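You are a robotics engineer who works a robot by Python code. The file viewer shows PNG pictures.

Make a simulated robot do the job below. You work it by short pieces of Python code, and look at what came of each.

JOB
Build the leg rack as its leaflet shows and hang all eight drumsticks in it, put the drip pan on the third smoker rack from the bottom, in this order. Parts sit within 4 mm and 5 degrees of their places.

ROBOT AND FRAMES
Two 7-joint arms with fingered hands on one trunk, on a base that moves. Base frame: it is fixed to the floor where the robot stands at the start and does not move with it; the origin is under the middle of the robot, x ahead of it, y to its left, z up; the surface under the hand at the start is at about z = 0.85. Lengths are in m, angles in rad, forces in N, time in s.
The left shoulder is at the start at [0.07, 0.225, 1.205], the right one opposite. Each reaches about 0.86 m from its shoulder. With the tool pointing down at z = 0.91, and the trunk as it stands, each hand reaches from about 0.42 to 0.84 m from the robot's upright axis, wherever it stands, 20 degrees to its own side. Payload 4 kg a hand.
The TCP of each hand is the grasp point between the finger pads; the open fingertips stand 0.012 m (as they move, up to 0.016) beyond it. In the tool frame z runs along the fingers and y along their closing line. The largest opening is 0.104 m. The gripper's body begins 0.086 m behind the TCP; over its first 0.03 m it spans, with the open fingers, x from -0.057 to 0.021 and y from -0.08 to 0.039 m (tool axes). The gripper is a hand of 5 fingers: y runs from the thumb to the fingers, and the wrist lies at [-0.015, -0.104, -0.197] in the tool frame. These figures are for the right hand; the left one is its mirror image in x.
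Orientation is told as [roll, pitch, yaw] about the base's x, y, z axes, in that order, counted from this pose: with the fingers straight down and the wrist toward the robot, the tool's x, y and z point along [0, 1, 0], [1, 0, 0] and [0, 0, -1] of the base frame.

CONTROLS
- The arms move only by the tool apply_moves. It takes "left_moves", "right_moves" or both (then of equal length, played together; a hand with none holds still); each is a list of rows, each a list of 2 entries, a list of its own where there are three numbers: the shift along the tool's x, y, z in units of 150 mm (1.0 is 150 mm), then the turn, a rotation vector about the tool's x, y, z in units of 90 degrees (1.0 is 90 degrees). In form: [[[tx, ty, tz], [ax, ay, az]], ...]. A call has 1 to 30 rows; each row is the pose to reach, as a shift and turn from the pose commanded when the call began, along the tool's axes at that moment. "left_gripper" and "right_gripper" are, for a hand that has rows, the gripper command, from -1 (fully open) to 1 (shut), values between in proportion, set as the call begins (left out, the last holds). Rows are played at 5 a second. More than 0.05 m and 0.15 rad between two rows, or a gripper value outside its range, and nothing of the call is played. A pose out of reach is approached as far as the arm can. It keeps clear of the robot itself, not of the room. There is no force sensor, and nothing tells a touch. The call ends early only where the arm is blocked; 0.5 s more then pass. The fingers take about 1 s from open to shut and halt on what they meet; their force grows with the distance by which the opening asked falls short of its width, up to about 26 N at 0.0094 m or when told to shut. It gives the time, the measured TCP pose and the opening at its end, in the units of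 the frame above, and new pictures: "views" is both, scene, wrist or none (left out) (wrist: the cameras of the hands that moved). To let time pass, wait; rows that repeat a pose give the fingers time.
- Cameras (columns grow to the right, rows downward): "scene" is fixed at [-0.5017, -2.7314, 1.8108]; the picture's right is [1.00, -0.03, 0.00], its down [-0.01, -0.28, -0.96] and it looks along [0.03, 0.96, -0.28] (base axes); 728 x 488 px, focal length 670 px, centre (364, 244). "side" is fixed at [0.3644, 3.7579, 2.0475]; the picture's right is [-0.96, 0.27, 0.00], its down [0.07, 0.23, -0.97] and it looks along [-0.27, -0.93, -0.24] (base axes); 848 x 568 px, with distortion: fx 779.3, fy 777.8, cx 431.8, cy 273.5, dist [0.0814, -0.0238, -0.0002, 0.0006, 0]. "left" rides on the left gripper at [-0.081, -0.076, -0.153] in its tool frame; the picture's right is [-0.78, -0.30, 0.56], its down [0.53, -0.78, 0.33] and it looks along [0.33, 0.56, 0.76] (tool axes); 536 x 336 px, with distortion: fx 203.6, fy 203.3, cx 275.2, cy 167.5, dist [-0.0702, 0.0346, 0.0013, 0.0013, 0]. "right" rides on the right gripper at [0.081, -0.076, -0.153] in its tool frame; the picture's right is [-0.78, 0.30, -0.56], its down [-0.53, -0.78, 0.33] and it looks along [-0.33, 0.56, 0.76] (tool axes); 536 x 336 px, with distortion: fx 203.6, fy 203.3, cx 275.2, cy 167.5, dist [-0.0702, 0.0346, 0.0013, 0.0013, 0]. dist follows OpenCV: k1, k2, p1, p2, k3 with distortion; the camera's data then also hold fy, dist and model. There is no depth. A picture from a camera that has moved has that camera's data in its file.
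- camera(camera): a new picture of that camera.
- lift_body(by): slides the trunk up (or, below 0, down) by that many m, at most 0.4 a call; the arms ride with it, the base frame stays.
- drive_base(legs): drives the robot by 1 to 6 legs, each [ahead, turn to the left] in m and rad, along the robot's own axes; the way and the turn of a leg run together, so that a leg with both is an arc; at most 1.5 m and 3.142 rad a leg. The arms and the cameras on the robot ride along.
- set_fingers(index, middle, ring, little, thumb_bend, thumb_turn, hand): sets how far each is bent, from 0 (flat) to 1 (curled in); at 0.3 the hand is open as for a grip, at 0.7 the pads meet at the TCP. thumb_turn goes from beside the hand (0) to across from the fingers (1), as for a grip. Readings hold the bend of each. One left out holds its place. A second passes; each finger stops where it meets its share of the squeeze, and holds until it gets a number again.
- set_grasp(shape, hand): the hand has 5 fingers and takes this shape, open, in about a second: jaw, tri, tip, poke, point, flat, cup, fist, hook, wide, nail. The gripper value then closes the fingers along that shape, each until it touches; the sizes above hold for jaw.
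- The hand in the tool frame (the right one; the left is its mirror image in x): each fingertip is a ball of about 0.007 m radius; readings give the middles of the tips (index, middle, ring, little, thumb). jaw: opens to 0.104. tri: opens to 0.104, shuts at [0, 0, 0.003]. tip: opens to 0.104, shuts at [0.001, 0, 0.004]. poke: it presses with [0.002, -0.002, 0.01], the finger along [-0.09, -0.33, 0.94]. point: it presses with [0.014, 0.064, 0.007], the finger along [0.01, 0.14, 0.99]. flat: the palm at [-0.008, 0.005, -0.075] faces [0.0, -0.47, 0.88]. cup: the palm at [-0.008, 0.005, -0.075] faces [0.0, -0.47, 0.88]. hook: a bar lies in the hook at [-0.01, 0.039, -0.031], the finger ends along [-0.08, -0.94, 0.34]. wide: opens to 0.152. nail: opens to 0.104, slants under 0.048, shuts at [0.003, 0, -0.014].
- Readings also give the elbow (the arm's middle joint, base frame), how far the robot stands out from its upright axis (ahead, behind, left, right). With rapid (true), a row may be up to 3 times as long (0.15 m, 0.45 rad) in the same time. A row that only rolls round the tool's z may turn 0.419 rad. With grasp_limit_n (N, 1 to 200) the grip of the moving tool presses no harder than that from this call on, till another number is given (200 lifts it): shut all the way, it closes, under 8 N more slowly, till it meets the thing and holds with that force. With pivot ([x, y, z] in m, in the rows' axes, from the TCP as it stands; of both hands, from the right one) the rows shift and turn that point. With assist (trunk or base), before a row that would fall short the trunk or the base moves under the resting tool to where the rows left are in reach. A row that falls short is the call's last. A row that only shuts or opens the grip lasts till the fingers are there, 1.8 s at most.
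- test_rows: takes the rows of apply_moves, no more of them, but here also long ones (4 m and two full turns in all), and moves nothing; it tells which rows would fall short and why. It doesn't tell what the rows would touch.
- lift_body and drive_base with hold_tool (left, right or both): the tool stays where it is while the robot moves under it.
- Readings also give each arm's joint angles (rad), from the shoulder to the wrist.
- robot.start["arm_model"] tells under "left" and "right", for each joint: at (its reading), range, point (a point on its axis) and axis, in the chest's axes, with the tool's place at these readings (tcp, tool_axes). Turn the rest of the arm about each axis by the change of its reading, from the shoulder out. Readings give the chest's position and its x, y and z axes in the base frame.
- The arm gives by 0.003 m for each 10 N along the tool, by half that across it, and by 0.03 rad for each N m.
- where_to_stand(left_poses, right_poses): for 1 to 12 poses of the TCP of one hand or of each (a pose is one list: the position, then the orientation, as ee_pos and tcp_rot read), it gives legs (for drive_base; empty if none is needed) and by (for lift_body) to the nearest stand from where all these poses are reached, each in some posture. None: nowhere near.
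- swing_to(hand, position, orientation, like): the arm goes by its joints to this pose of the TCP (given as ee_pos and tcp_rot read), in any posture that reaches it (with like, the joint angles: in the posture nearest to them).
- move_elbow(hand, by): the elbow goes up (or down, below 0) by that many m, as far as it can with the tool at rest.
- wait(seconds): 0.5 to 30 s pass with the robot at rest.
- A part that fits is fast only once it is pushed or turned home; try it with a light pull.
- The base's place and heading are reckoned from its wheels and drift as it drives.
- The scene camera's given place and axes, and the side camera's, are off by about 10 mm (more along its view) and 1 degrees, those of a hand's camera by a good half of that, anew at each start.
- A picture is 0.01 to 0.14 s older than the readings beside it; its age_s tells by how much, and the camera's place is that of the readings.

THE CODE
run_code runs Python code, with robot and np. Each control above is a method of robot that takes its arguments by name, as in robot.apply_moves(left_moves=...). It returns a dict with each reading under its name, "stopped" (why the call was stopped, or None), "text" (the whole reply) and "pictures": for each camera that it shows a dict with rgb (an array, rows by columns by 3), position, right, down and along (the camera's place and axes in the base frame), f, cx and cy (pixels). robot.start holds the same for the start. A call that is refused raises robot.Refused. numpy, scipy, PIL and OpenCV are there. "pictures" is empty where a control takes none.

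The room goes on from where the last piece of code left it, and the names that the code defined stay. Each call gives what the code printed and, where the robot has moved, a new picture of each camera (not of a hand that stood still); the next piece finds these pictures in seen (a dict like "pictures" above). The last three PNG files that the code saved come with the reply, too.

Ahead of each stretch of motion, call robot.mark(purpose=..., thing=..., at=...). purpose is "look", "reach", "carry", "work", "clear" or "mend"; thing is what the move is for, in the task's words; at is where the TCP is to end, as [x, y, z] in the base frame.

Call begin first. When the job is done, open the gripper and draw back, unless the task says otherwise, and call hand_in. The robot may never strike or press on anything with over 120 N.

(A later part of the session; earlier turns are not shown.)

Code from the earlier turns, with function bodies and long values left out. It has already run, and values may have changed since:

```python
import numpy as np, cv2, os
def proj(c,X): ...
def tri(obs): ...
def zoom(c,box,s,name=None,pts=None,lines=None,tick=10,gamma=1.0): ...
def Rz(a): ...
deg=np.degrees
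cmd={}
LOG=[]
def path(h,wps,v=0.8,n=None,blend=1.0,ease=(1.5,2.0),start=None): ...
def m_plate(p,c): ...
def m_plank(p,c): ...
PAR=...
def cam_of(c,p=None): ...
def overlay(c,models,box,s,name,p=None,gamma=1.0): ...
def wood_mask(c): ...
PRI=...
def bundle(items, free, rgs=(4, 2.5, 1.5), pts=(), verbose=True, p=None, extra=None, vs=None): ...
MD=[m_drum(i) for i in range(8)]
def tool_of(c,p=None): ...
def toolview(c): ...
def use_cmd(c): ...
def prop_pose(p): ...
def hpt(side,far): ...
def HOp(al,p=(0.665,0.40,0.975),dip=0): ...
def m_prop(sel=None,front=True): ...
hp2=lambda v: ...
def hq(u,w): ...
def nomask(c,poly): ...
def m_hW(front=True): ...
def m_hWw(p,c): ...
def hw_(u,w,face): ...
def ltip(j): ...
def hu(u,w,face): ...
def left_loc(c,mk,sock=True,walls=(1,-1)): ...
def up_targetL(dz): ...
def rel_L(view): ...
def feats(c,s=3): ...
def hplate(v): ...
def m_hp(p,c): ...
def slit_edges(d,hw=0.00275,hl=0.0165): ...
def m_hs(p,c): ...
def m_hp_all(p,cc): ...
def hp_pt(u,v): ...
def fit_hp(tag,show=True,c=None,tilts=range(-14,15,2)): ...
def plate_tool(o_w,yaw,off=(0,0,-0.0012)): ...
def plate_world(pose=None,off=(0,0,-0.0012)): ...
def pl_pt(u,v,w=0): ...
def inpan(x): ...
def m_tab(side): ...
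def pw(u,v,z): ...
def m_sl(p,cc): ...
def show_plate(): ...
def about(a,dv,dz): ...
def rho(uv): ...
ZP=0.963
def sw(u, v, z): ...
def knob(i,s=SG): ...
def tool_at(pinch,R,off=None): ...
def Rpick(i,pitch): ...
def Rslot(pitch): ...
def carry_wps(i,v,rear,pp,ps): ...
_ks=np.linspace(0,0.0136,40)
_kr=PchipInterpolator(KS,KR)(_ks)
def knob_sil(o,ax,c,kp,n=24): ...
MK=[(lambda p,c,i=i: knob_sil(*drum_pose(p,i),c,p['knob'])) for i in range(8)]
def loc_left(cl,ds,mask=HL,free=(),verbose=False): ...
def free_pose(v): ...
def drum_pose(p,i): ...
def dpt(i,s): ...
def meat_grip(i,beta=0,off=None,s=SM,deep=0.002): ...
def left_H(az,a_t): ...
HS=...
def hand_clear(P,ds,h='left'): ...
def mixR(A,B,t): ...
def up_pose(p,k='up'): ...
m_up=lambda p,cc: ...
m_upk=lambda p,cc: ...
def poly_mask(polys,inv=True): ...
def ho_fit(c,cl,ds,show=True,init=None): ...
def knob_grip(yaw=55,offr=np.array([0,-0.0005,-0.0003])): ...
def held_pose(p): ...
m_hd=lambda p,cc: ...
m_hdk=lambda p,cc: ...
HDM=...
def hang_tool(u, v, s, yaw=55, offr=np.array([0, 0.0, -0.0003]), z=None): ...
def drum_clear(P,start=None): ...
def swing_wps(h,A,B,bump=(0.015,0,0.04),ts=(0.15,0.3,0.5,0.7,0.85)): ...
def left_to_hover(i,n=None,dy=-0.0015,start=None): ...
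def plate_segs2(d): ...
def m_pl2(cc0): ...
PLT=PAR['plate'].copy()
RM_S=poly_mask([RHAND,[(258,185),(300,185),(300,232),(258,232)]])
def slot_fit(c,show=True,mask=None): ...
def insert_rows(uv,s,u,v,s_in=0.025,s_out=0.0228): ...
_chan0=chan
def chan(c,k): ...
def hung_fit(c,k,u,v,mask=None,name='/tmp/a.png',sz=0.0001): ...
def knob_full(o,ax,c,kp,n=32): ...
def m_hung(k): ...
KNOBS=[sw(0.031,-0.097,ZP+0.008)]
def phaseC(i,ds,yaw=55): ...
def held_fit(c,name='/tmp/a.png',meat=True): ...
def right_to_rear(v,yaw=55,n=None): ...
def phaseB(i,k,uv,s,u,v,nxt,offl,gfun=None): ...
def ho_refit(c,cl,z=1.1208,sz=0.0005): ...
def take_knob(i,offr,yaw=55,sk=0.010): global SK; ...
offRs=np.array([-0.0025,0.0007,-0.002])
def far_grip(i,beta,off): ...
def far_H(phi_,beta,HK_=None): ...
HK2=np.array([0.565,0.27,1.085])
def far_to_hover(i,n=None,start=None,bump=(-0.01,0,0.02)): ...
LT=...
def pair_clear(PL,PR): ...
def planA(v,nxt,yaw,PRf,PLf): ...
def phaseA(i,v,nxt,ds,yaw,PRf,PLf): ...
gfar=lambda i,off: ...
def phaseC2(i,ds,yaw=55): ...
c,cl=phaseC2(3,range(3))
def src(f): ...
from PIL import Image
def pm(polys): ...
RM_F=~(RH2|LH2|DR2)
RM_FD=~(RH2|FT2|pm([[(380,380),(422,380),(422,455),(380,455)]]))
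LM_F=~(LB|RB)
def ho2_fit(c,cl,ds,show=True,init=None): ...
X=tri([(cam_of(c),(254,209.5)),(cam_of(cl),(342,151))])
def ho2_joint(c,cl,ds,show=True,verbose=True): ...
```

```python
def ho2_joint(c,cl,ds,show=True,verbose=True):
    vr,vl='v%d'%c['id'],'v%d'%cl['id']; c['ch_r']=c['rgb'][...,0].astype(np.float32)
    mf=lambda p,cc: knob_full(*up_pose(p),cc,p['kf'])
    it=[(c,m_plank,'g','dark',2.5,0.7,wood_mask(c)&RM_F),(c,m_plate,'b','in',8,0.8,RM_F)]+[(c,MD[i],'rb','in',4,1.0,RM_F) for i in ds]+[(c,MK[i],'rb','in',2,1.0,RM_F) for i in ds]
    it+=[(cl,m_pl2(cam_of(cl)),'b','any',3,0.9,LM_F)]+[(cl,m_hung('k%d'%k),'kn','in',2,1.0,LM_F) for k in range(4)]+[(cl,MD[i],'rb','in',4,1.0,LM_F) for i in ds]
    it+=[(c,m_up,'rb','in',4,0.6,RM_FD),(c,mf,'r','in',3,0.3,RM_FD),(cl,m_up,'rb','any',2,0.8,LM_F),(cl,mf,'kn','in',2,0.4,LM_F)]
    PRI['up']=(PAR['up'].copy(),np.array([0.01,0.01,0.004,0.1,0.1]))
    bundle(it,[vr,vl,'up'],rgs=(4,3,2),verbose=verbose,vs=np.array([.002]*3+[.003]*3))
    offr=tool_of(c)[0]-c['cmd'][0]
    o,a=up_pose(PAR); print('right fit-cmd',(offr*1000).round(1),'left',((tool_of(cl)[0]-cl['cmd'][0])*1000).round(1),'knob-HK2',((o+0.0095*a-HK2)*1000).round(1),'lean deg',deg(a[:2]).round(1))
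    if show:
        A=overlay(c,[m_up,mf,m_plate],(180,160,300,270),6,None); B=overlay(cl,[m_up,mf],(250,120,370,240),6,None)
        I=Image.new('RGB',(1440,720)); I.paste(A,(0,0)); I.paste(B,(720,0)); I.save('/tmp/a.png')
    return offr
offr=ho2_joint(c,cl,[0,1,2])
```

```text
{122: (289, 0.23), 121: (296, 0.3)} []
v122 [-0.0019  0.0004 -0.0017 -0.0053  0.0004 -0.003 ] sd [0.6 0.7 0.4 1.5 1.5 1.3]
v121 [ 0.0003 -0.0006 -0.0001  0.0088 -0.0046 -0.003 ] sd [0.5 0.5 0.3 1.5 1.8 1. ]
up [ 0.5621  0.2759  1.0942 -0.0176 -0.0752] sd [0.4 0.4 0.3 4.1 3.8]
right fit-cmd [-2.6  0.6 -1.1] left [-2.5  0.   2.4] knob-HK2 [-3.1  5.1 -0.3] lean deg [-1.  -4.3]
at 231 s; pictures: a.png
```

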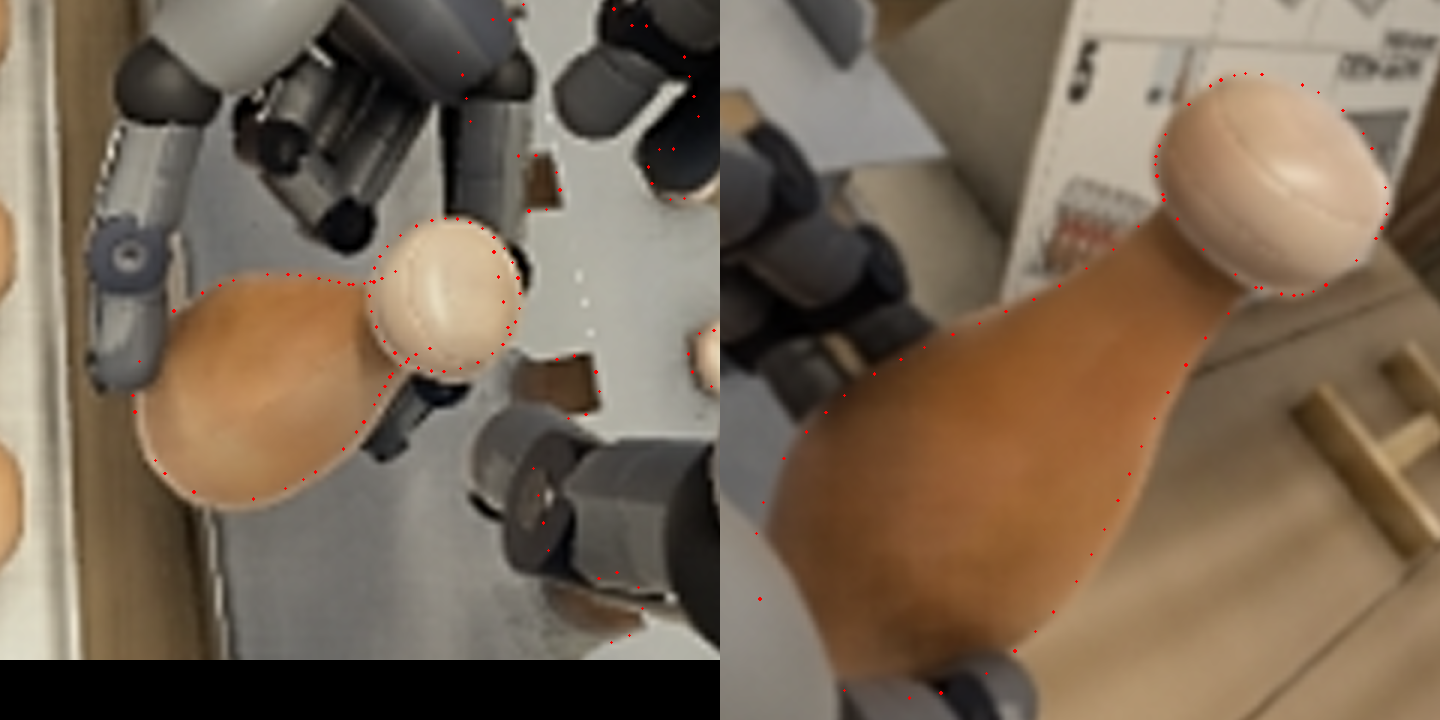

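```python
def ho2_refit(c,dz=0.0008):
    PAR['up'][2]+=dz; PRI['up']=(PAR['up'].copy(),np.array([0.01,0.01,0.0004,0.02,0.02]))
    mf=lambda p,cc: knob_full(*up_pose(p),cc,p['kf'])
    bundle([(c,m_up,'rb','in',4,0.8,RM_FD),(c,mf,'r','in',3,0.4,RM_FD)],['up'],rgs=(4,2),verbose=False)
    o,a=up_pose(PAR); print('knob-HK2',((o+0.0095*a-HK2)*1000).round(1),'lean deg',deg(a[:2]).round(1))
    overlay(c,[m_up,mf],(190,180,290,260),9,'/tmp/a.png')
ho2_refit(c)
print(cmd['right'][0], cmd['left'][0]); print(LT, HS)
```

```text
knob-HK2 [-3.9  4.9  0.8] lean deg [-0.3 -4.1]
[0.5648 0.27   1.1285] [0.5664 0.2711 1.0047]
[((0, -0.037, 0.003), 0.009), ((-0.009, 0.036, 0.004), 0.008), ((0.009, 0.036, 0.004), 0.008), ((0, -0.045, -0.02), 0.011), ((0, 0.05, -0.018), 0.017), ((-0.081, -0.076, -0.153), 0.028), ((0.015, -0.104, -0.197), 0.05), ((0.015, -0.05, -0.13), 0.045), ((0.015, -0.02, -0.095), 0.042), ((0.045, 0.03, -0.045), 0.013), ((0.046, 0.025, -0.075), 0.013), ((-0.005, -0.05, -0.06), 0.02), ((0, 0.05, -0.04), 0.018)] [((-0.081, -0.076, -0.153), 0.028), ((0.015, -0.104, -0.197), 0.05), ((0.015, -0.05, -0.13), 0.045), ((0.015, -0.02, -0.095), 0.042), ((0.045, 0.03, -0.045), 0.013), ((0.046, 0.025, -0.075), 0.013), ((-0.005, -0.05, -0.06), 0.02), ((0, 0.05, -0.04), 0.018)]
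at 231 s; pictures: a.png
```

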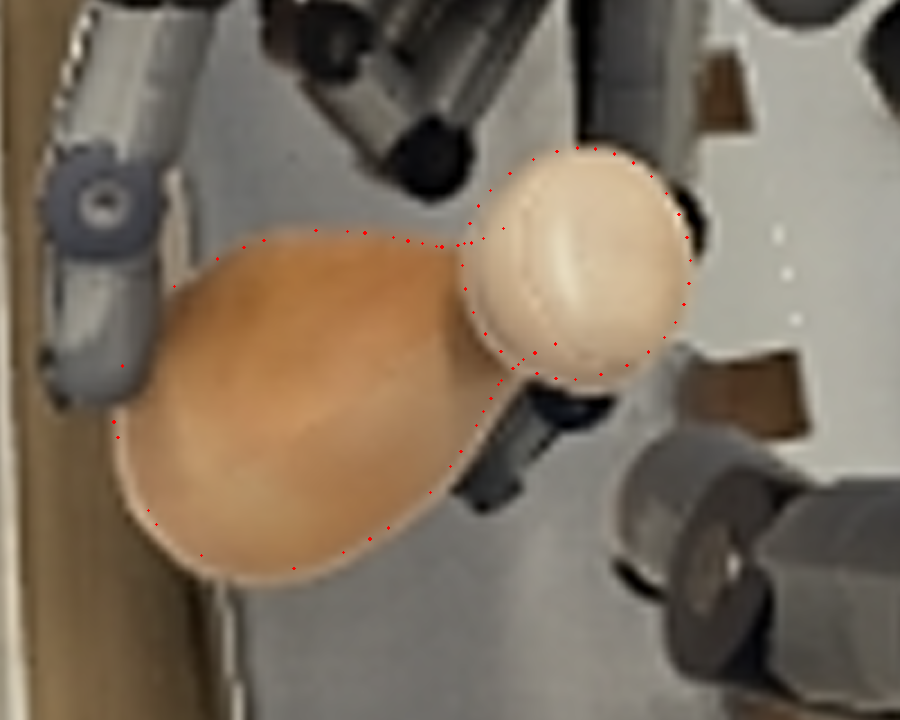

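```python
PAR['up'][1]-=0.0004
c=take_knob(3,offr,55,sk=0.010)
```

```text
233.9 [[0.008, 0.0163, 0.004], [-0.0088, 0.0168, 0.0041], [0.0007, -0.0182, 0.0035]] span 0.0348
held: knob end [-0.2  0.4 -4.6] tips at s 8.4 lean [ 1.9 -0.9] world lean [ 0.6 -3.7]
at 234 s; pictures: scene, right, side, a.png
```

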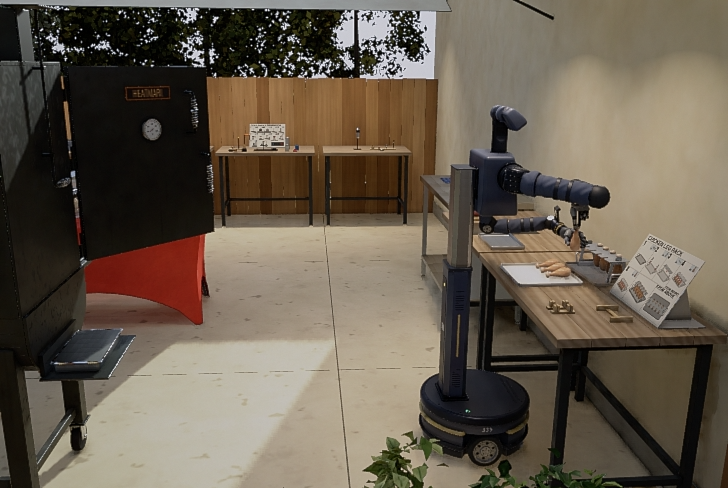

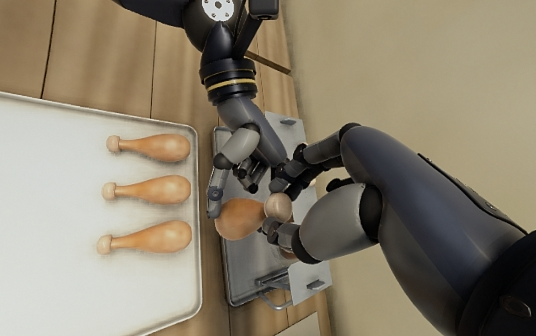

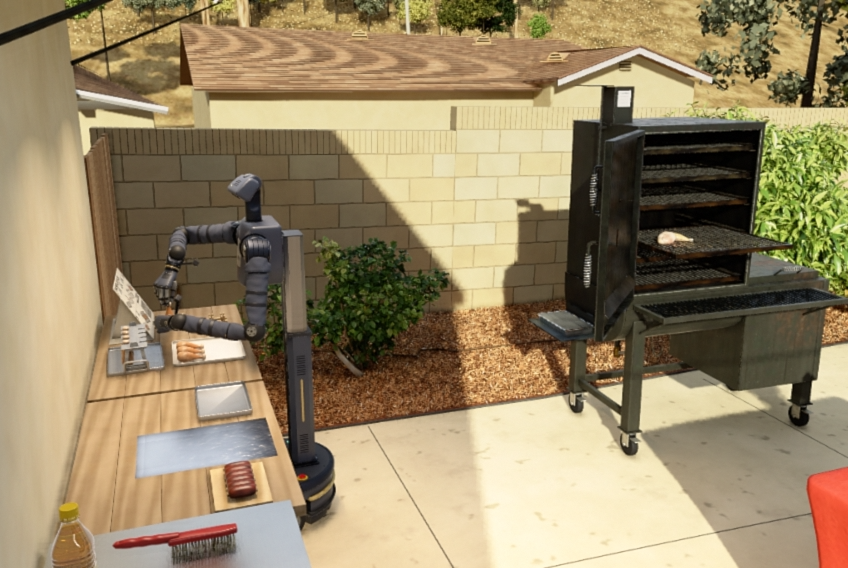

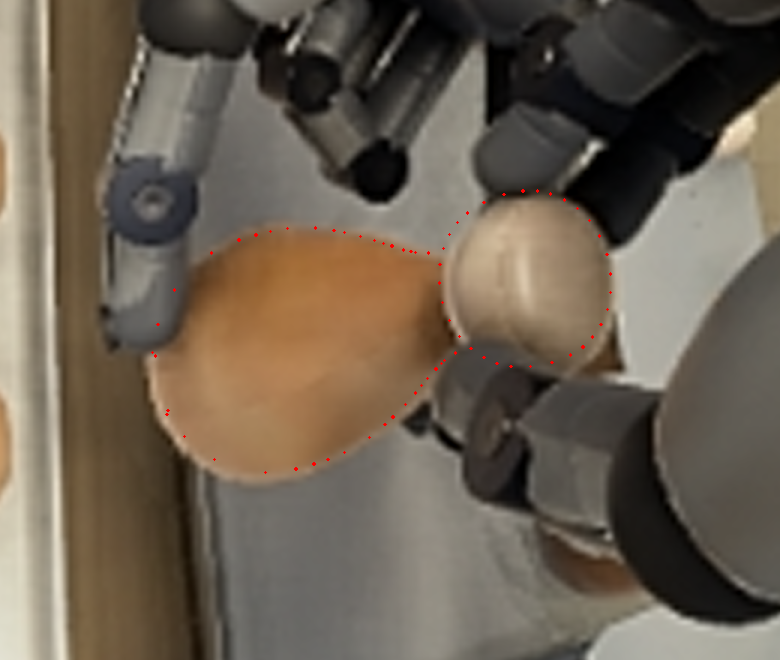

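```python
kp=PAR['kf']; print(np.c_[((_ks-0.0136)*kp[2]+0.0136+kp[1])*1000,_kr*kp[0]*1000].round(1)[::4].tolist())
def right_to_front(v,yaw=55,n=None,wait=1,side=-0.02):
    f=lambda u,vv,z=None: hang_tool(u,vv,0.024,yaw,offRs,z)
    p,R=cmd['right']; o,a=held_pose(PAR); X=(p+offRs+R@(o+0.024*a)-sw(0,0,0))@Rz(PLT[3])
    b=f(-0.098,X[1]*0.15+v*0.85,1.035); b=(b[0],mixR(R,b[1],0.8))
    a_=f(X[0]+0.012,X[1]+side,X[2]); a_=(a_[0],mixR(R,a_[1],0.25))
    return [cmd['right']]*wait+path('right',[a_,b,f(-0.081,v,0.99),f(-0.064,v)],v=0.55,ease=(2.5,3),n=n,blend=0.8)
offRs=np.array([-0.0022,0.0005,-0.002])
for wait in (0,1,2):
    PL,PR=planA(-0.096,2,55,lambda v,yaw: right_to_front(v,yaw,wait=wait),far_to_hover)
    print(len(PL),len(PR),pair_clear(PL,PR),drum_clear(PR),hand_clear(PL,[0,1,2]))
print(np.array([p for p,R in PL]).round(3)); print(np.array([p for p,R in PR]).round(3))
```

```text
[[-2.0, 6.3], [-0.4, 9.0], [1.2, 11.1], [2.8, 12.1], [4.4, 12.5], [6.0, 12.7], [7.6, 12.7], [9.2, 12.7], [10.8, 12.5], [12.4, 12.1]]
22 12 [  5.   5.   4.  11.  12.  21.  36.  49.  63.  77.  89.  98. 103. 102. 102. 102. 101. 100.  99.  99.  99.  99.] [83. 83. 81. 73. 58. 42. 27. 16. 11.  9.  5.  4.] [89. 89. 91. 98. 97. 97. 97. 97. 95. 94. 93. 90. 87. 83. 79. 75. 71. 66. 62. 58. 56. 55.]
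22 13 [  5.   5.   6.  12.   5.   1.  17.  34.  52.  68.  82.  95. 103. 102. 102. 102. 101. 100.  99.  99.  99.  99.] [83. 83. 83. 81. 73. 58. 42. 27. 16. 11.  9.  5.  4.] [89. 89. 91. 98. 97. 97. 97. 97. 95. 94. 93. 90. 87. 83. 79. 75. 71. 66. 62. 58. 56. 55.]
22 14 [  5.   5.   6.  13.   6. -13.  -2.  13.  35.  58.  73.  89. 101. 102. 102. 102. 101. 100.  99.  99.  99.  99.] [83. 83. 83. 83. 81. 73. 58. 42. 27. 16. 11.  9.  5.  4.] [89. 89. 91. 98. 97. 97. 97. 97. 95. 94. 93. 90. 87. 83. 79. 75. 71. 66. 62. 58. 56. 55.]
[[0.566 0.271 1.005]
 [0.566 0.271 1.005]
 [0.569 0.28  1.008]
 [0.573 0.296 1.014]
 [0.569 0.294 1.013]
 [0.555 0.286 1.008]
 [0.542 0.28  1.002]
 [0.531 0.274 0.997]
 [0.521 0.269 0.991]
 [0.513 0.265 0.984]
 [0.507 0.262 0.977]
 [0.501 0.26  0.97 ]
 [0.498 0.258 0.964]
 [0.496 0.257 0.957]
 [0.496 0.256 0.95 ]
 [0.497 0.255 0.944]
 [0.499 0.254 0.939]
 [0.503 0.253 0.934]
 [0.507 0.252 0.931]
 [0.513 0.25  0.928]
 [0.516 0.249 0.927]
 [0.517 0.249 0.926]]
[[0.563 0.273 1.09 ]
 [0.563 0.273 1.09 ]
 [0.563 0.273 1.09 ]
 [0.563 0.273 1.09 ]
 [0.566 0.269 1.09 ]
 [0.574 0.258 1.089]
 [0.589 0.242 1.08 ]
 [0.604 0.226 1.07 ]
 [0.617 0.214 1.055]
 [0.629 0.205 1.036]
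 [0.64  0.2   1.015]
 [0.648 0.198 0.998]
 [0.655 0.199 0.988]
 [0.657 0.199 0.984]]
at 234 s; pictures: none, as the robot has not moved
```

```python
PRf=lambda v,yaw: right_to_front(v,yaw,wait=0,side=-0.024)
c,cl=phaseA(3,-0.096,2,[0,1,2],55,PRf,far_to_hover)
held_fit(c,meat=False); uv,s=slot_fit(c)
```

```text
22 12 pair 12.0 drum 4.0 hand 55.0
239.5 None span 0.033
held: knob end [-0.9 -0.3 -8.4] tips at s 12.2 lean [ 1.9 -0.9] world lean [-0. -0.]
{124: (32, 0.11)} []
v124 [-0.0014 -0.0002 -0.001  -0.0015  0.0004 -0.0012] sd [1.3 0.8 0.7 2.7 3.5 3.1]
fit-cmd [-1.8  0.7 -1.3] neck at u,v [-63.5 -96.8] plate top at s 28.6 lean [-0.   0.1]
at 240 s; pictures: scene, right, left, side, a.png, b.png
```

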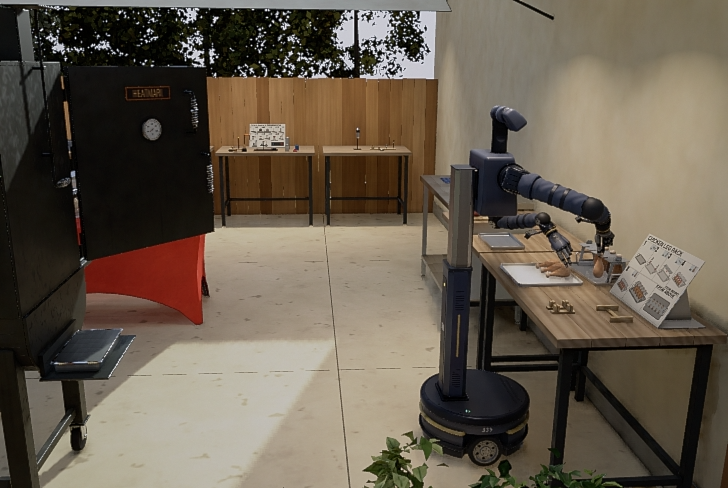

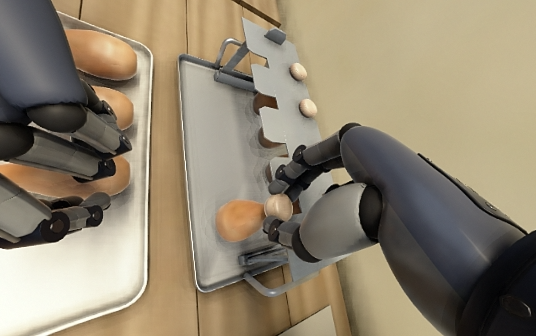

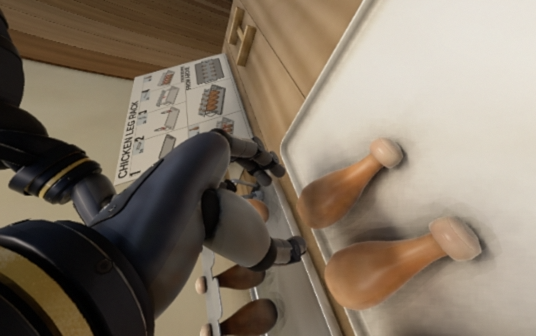

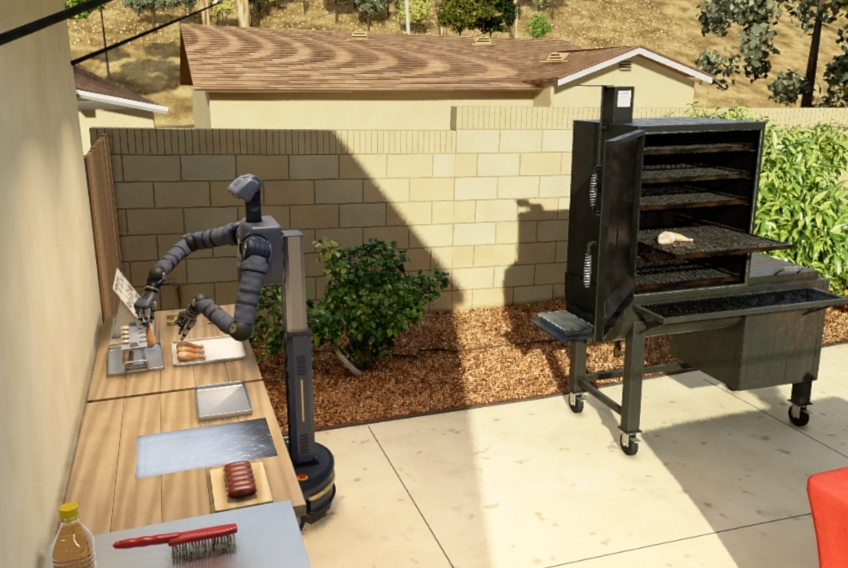

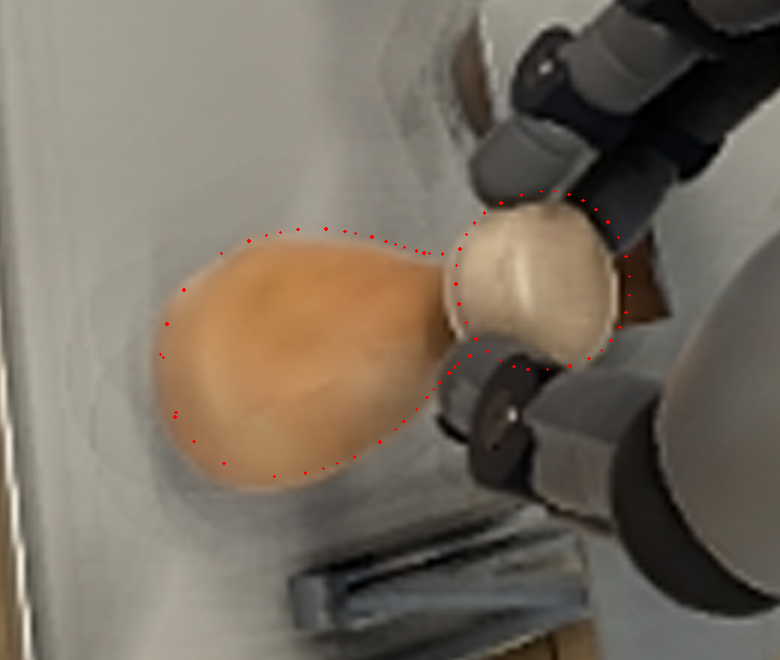

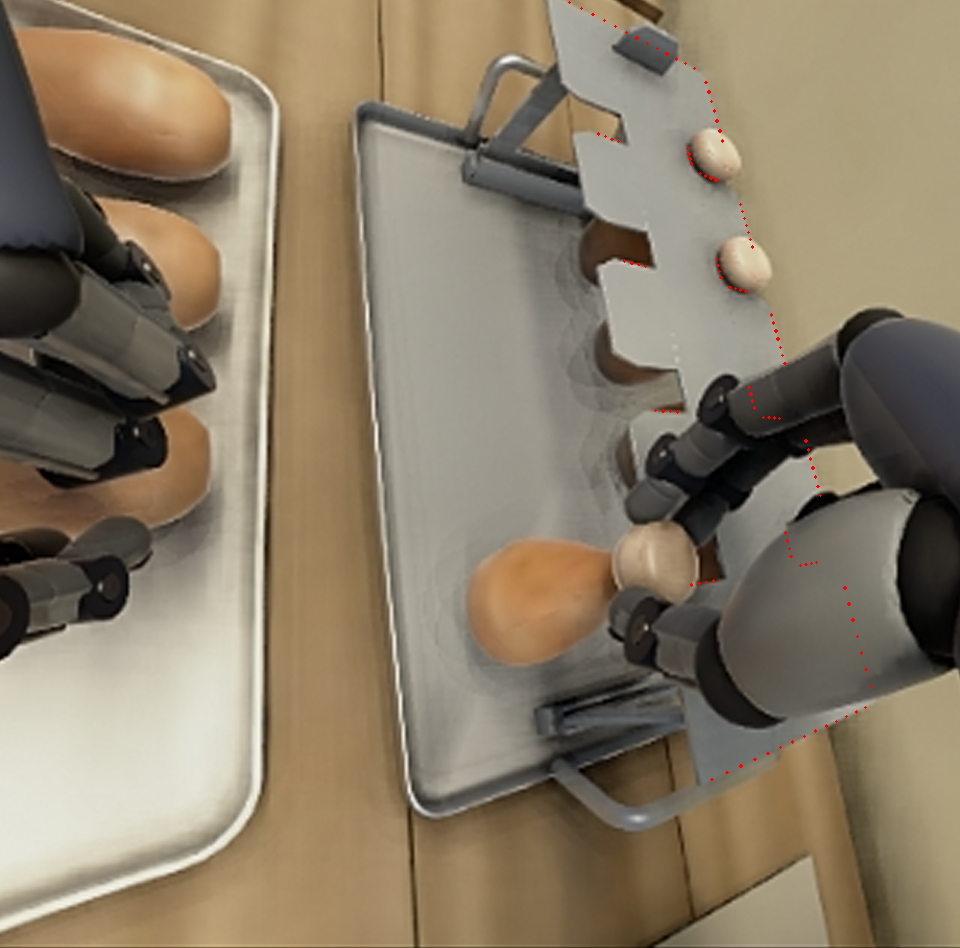

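```python
print(c['tips'].round(4).tolist()); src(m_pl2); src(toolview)
c['ch_r']=c['rgb'][...,0].astype(np.float32)
A=zoom(LOG[-3],(250,180,310,240),10,tick=5); B=zoom(c,(250,180,310,240),10,tick=5); print(LOG[-3]['tag'])
I=Image.new('RGB',(1200,600)); I.paste(A,(0,0)); I.paste(B,(600,0)); I.save('/tmp/a.png')
overlay(c,[m_plate],(200,10,380,300),4,'/tmp/b.png')
```

```text
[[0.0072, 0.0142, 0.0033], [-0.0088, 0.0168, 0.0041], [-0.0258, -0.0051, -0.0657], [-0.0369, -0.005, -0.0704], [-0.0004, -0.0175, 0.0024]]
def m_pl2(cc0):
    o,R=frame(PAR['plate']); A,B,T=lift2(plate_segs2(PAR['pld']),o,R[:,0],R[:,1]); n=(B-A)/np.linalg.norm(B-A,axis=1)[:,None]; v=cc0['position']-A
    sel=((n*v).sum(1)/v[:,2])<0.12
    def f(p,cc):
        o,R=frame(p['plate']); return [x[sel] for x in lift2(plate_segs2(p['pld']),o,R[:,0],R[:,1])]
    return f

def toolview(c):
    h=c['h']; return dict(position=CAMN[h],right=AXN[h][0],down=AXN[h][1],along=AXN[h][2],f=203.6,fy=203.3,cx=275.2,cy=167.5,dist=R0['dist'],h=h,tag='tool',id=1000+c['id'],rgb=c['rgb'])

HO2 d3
at 240 s; pictures: a.png, b.png
```

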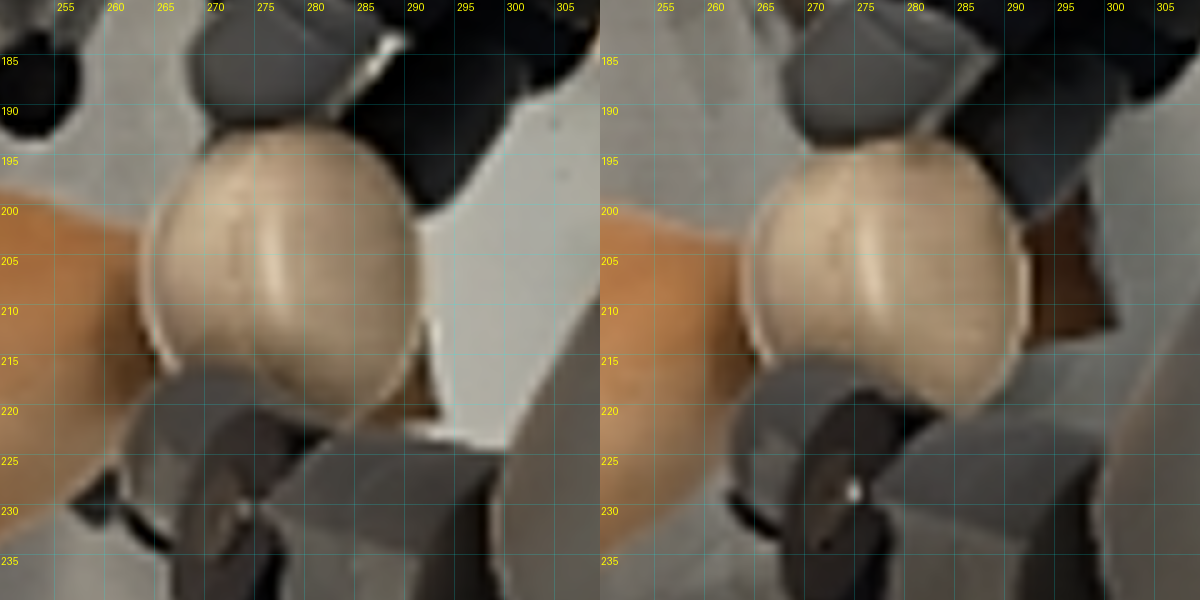

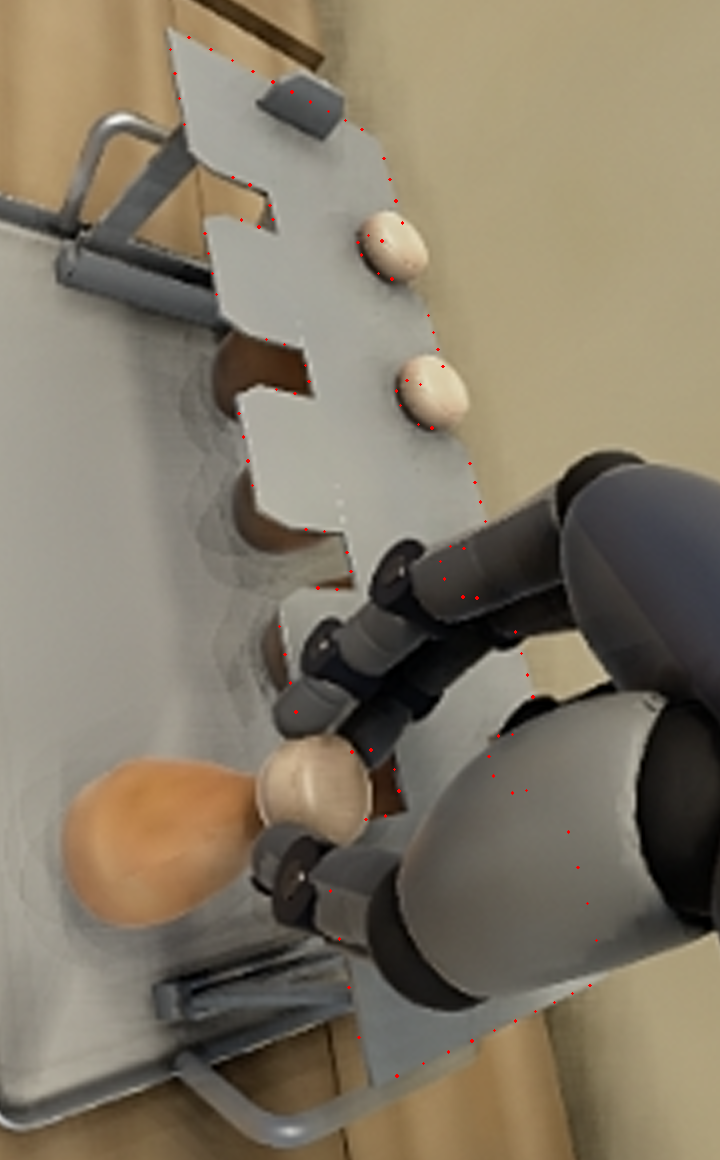

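```python
def held_fit2(c,name='/tmp/a.png',sxy=0.0007):
    tv=toolview(c); tv['ch_r']=c['rgb'][...,0].astype(np.float32); t=c['tips']; cy=(t[0,1]+t[1,1])/2; yc=t[4,1]+(cy-t[4,1])*19/35.7; xc=(t[0,0]+t[1,0])/2
    PRI['hD']=(np.array([xc,yc,-0.006,PAR['hD'][3],PAR['hD'][4]]),np.array([sxy,sxy,0.005,0.1,0.1])); PAR['hD'][:3]=xc,yc,-0.006
    mf=lambda p,cc: knob_full(*held_pose(p),cc,p['kf']); mk=np.ones((336,536),bool); mk[212:240,255:286]=False; mk[188:216,255:277]=False
    bundle([(tv,mf,'r','in',3,0.5,mk),(tv,m_hd,'rb','in',3,0.8,HDM)],['hD'],rgs=(4,3,2),verbose=False)
    v=PAR['hD']; o,a=held_pose(PAR); print('held: knob end',(v[:3]*1000).round(1),'tips at s',round((0.0038-v[2])*1000,1),'lean',deg(v[3:]).round(1),'world lean',deg((c['cmd'][1]@a)[:2]).round(1))
    if name: overlay(tv,[m_hd,mf],(190,160,320,270),6,name)
def slot_fit2(c,show=True,mask=None):
    vr='v%d'%c['id']; mk=(RM_S if mask is None else mask).copy()
    for X in KNOBS:
        u,v=proj(cam_of(c),X); rr=0.017*203/np.linalg.norm(X-c['position'])*1.25
        mk&=(np.hypot(*(np.mgrid[:336,:536][::-1]-np.array([u,v])[:,None,None]))>rr)
    bundle([(c,m_pl2(cam_of(c)),'b','any',4,0.6,mk),(c,m_plate,'b','in',4,0.9,mk),(c,m_plank,'g','dark',2.5,0.8,wood_mask(c)&mk)]+[(c,m_hung('k%d'%k),'kn','in',2,1.0,RM_S) for k in range(4)],[vr],rgs=(4,2,1.5),verbose=show,vs=np.array([.002]*3+[.003]*3))
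    pt,Rt=tool_of(c); o,a=held_pose(PAR); X=(pt+Rt@o-sw(0,0,0))@Rz(PLT[3]); aw=(Rt@a)@Rz(PLT[3]); s=(X[2]-ZP)/-aw[2]
    print('fit-cmd',((pt-c['cmd'][0])*1000).round(1),'neck at u,v',((X+s*aw)[:2]*1000).round(1),'plate top at s',round(s*1000,1),'lean',deg(aw[:2]).round(1))
    if show: overlay(c,[m_plate],(200,10,380,300),4,'/tmp/b.png')
    return (X+s*aw)[:2],s
held_fit2(c); uv,s=slot_fit2(c)
offl=loc_left(cl,[0,1])
overlay(cl,[MD[0],MD[1],MD[2],MK[0],MK[1],m_plank],(230,60,536,336),3,'/tmp/c.png')
```

```text
held: knob end [-1.5 -0.9 -5.7] tips at s 9.5 lean [ 2.4 -1.7] world lean [-0.8 -0.4]
{124: (143, 0.22)} []
v124 [-0.0013  0.     -0.0009 -0.0017  0.0015 -0.0029] sd [0.5 0.5 0.4 1.8 1.9 1.4]
fit-cmd [-1.9  0.5 -1.5] neck at u,v [-63.8 -97.9] plate top at s 25.6 lean [-0.9 -0.2]
fit-cmd [-1.   0.7  4.4] [-0.    0.46  0.09]
at 240 s; pictures: a.png, b.png, c.png
```

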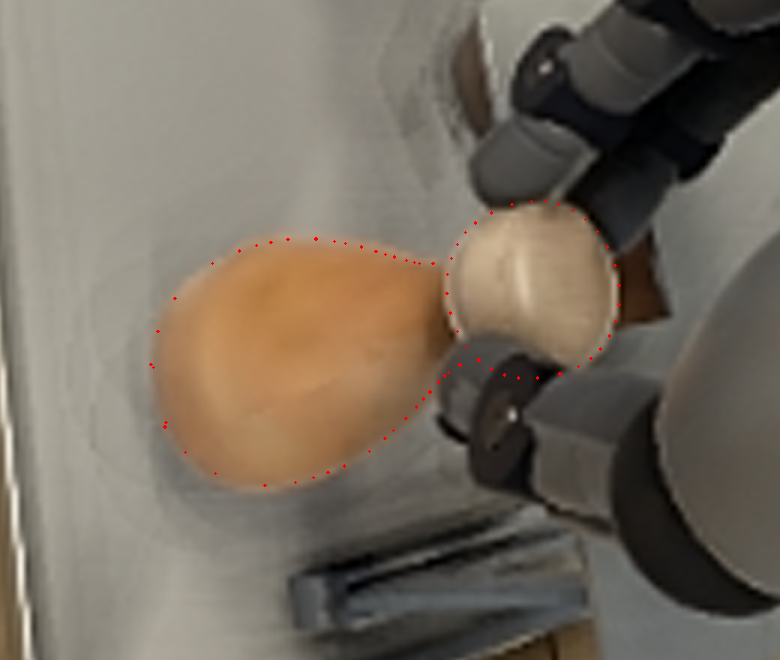

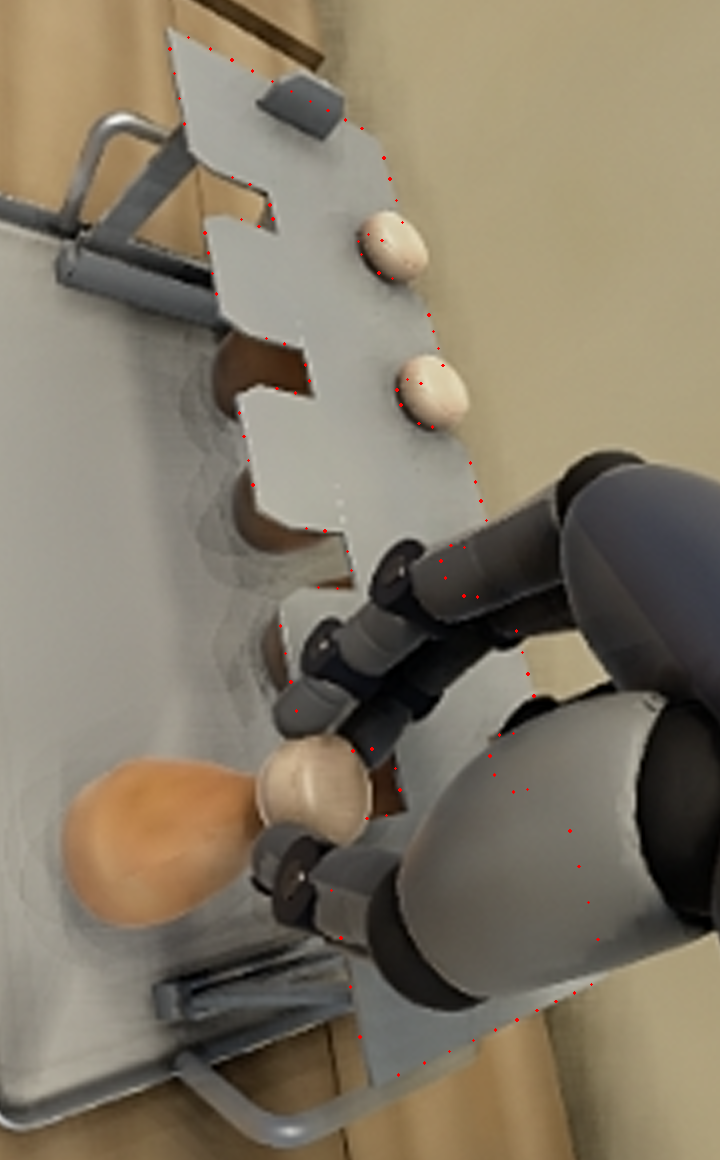

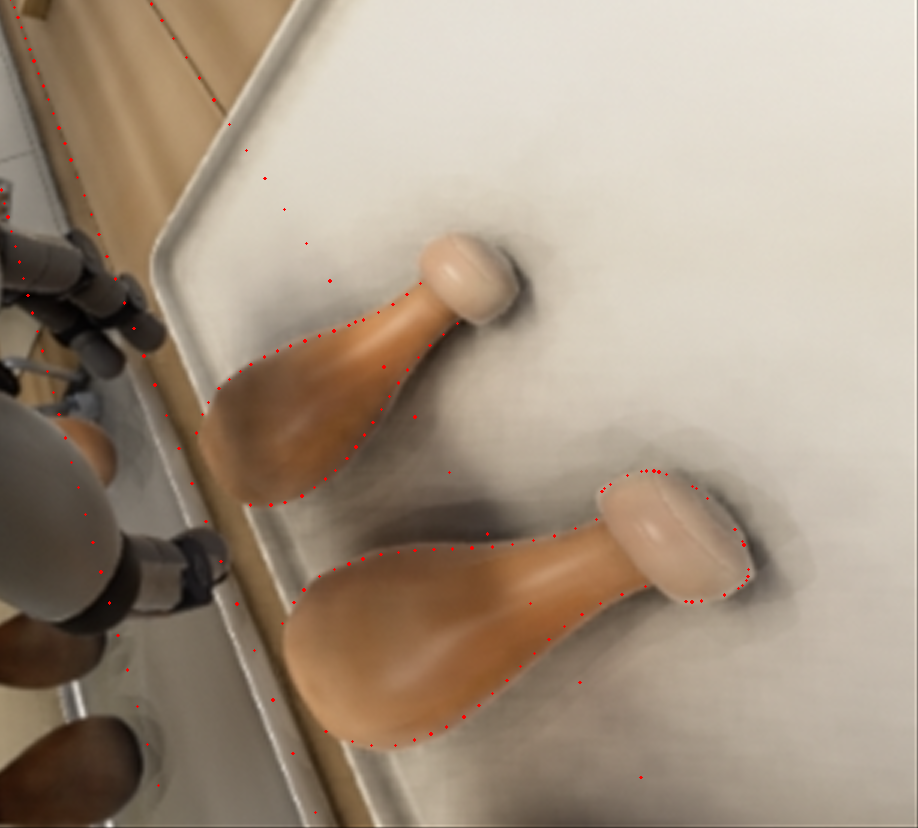

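```python
offl=loc_left(cl,[1,2]); slot_fit_old=slot_fit; slot_fit=slot_fit2
print(gfar(2,offl)[0], cmd['left'][0], hand_clear(path('left',[gfar(2,offl)],n=5,ease=(1.5,3)),[0,1]))
c=phaseB(3,'k4',uv,s,-0.0308,-0.096,2,offl,gfun=gfar)
```

```text
fit-cmd [-0.1  0.6  3.5] [0.01 0.28 0.03]
[0.5154 0.2513 0.8796] [0.5174 0.2492 0.9261] [54. 40. 27. 20. 17.]
fit-cmd [-1.   1.9 -2.5] neck at u,v [-29.7 -94.7] plate top at s 18.3 lean [-0.9 -0.2]
241.9 left [[-0.0091, 0.0278, 0.0037], [0.0096, 0.0276, 0.0037], [-0.0004, -0.0311, 0.0033]] 0.0427
fit-cmd [-2.   0.7 -1.3] neck at u,v [-31.9 -95.8] plate top at s 19.5 lean [-0.9 -0.2]
k4 [-28.4 -95.5   0. ]
at 242 s; pictures: scene, right, left, side, a.png
```

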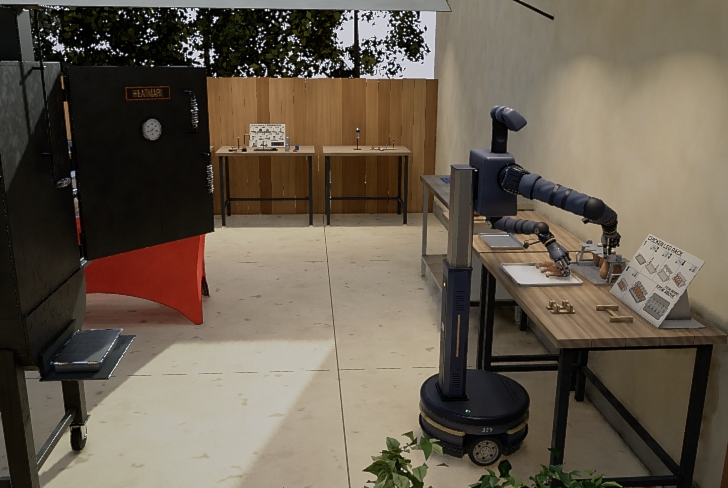

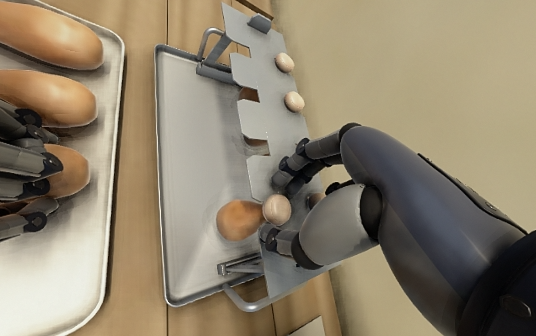

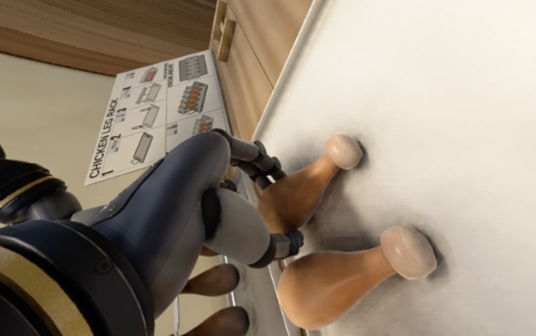

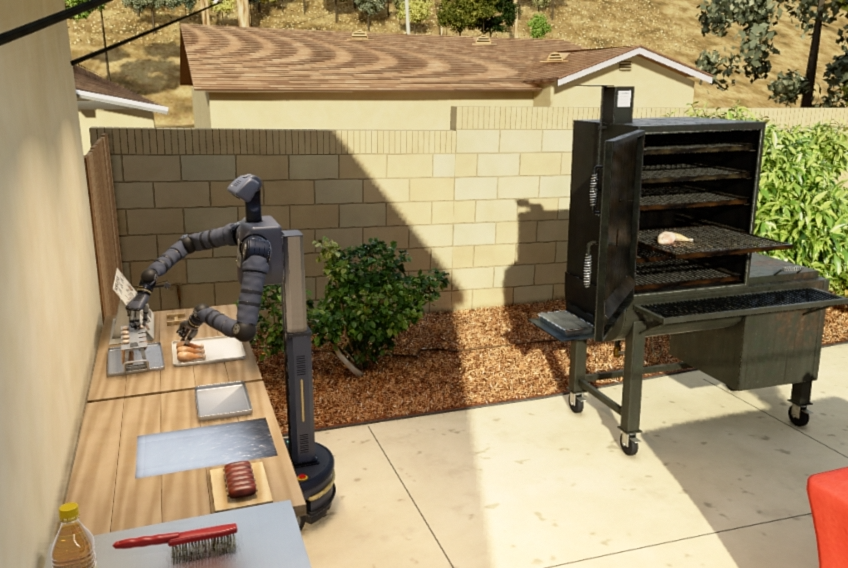

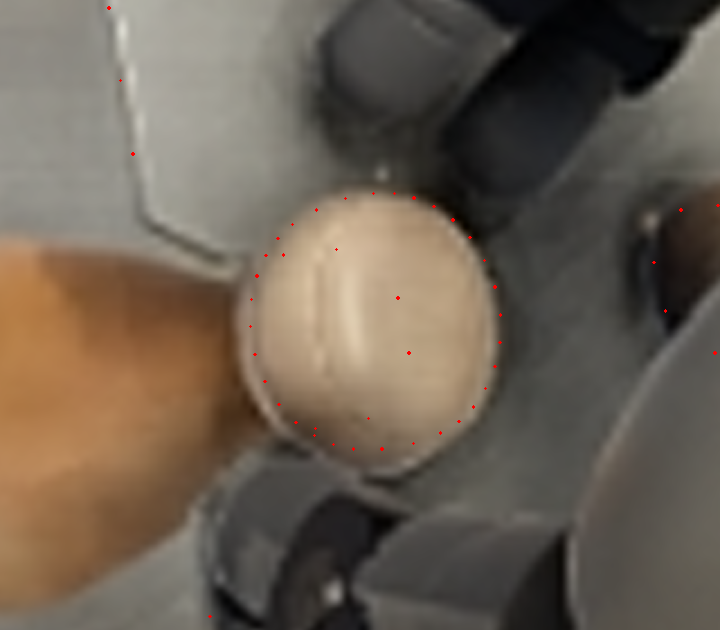

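```python
c,cl=phaseC2(2,[0,1],55)
PAR['up']=np.array([0.5625,0.274,1.0945,0,-0.04])
offr=ho2_fit(c,cl,[0,1],show=False,init=PAR['up']); offr=ho2_joint(c,cl,[0,1],verbose=False)
```

```text
20 23.0 knob z [0.87  0.889 0.91  0.924 0.937 0.951 0.966 0.981 0.996 1.011 1.025 1.038 1.05  1.062 1.071 1.079 1.086 1.09  1.092 1.093] gap [0.281 0.278 0.278 0.279 0.277 0.273 0.266 0.256 0.243 0.226 0.204 0.178 0.149 0.12  0.091 0.066 0.044 0.03  0.025 0.024]
246.3 None [[-0.0096, 0.0263, 0.0038], [0.0089, 0.0271, 0.0033], [-0.0015, -0.0301, 0.0036]] 0.04
left fit-cmd [-2.2 -0.8  0.6]
{129: (39, 0.41), 128: (37, 0.31)} []
up [ 0.5618  0.2732  1.0929 -0.0137 -0.0568] sd [0.2 0.3 0.2 4.6 6. ]
right fit-cmd [-3.6  0.1 -0.9] knob-HK2 [-3.3  2.7 -1.6] lean deg [-0.8 -3.3]
right fit-cmd [-4.6  0.4 -1.5] left [-1.7 -0.8  1.2] knob-HK2 [-2.8  2.  -1.6] lean deg [-0.9 -2.4]
at 246 s; pictures: scene, right, left, side, a.png
```

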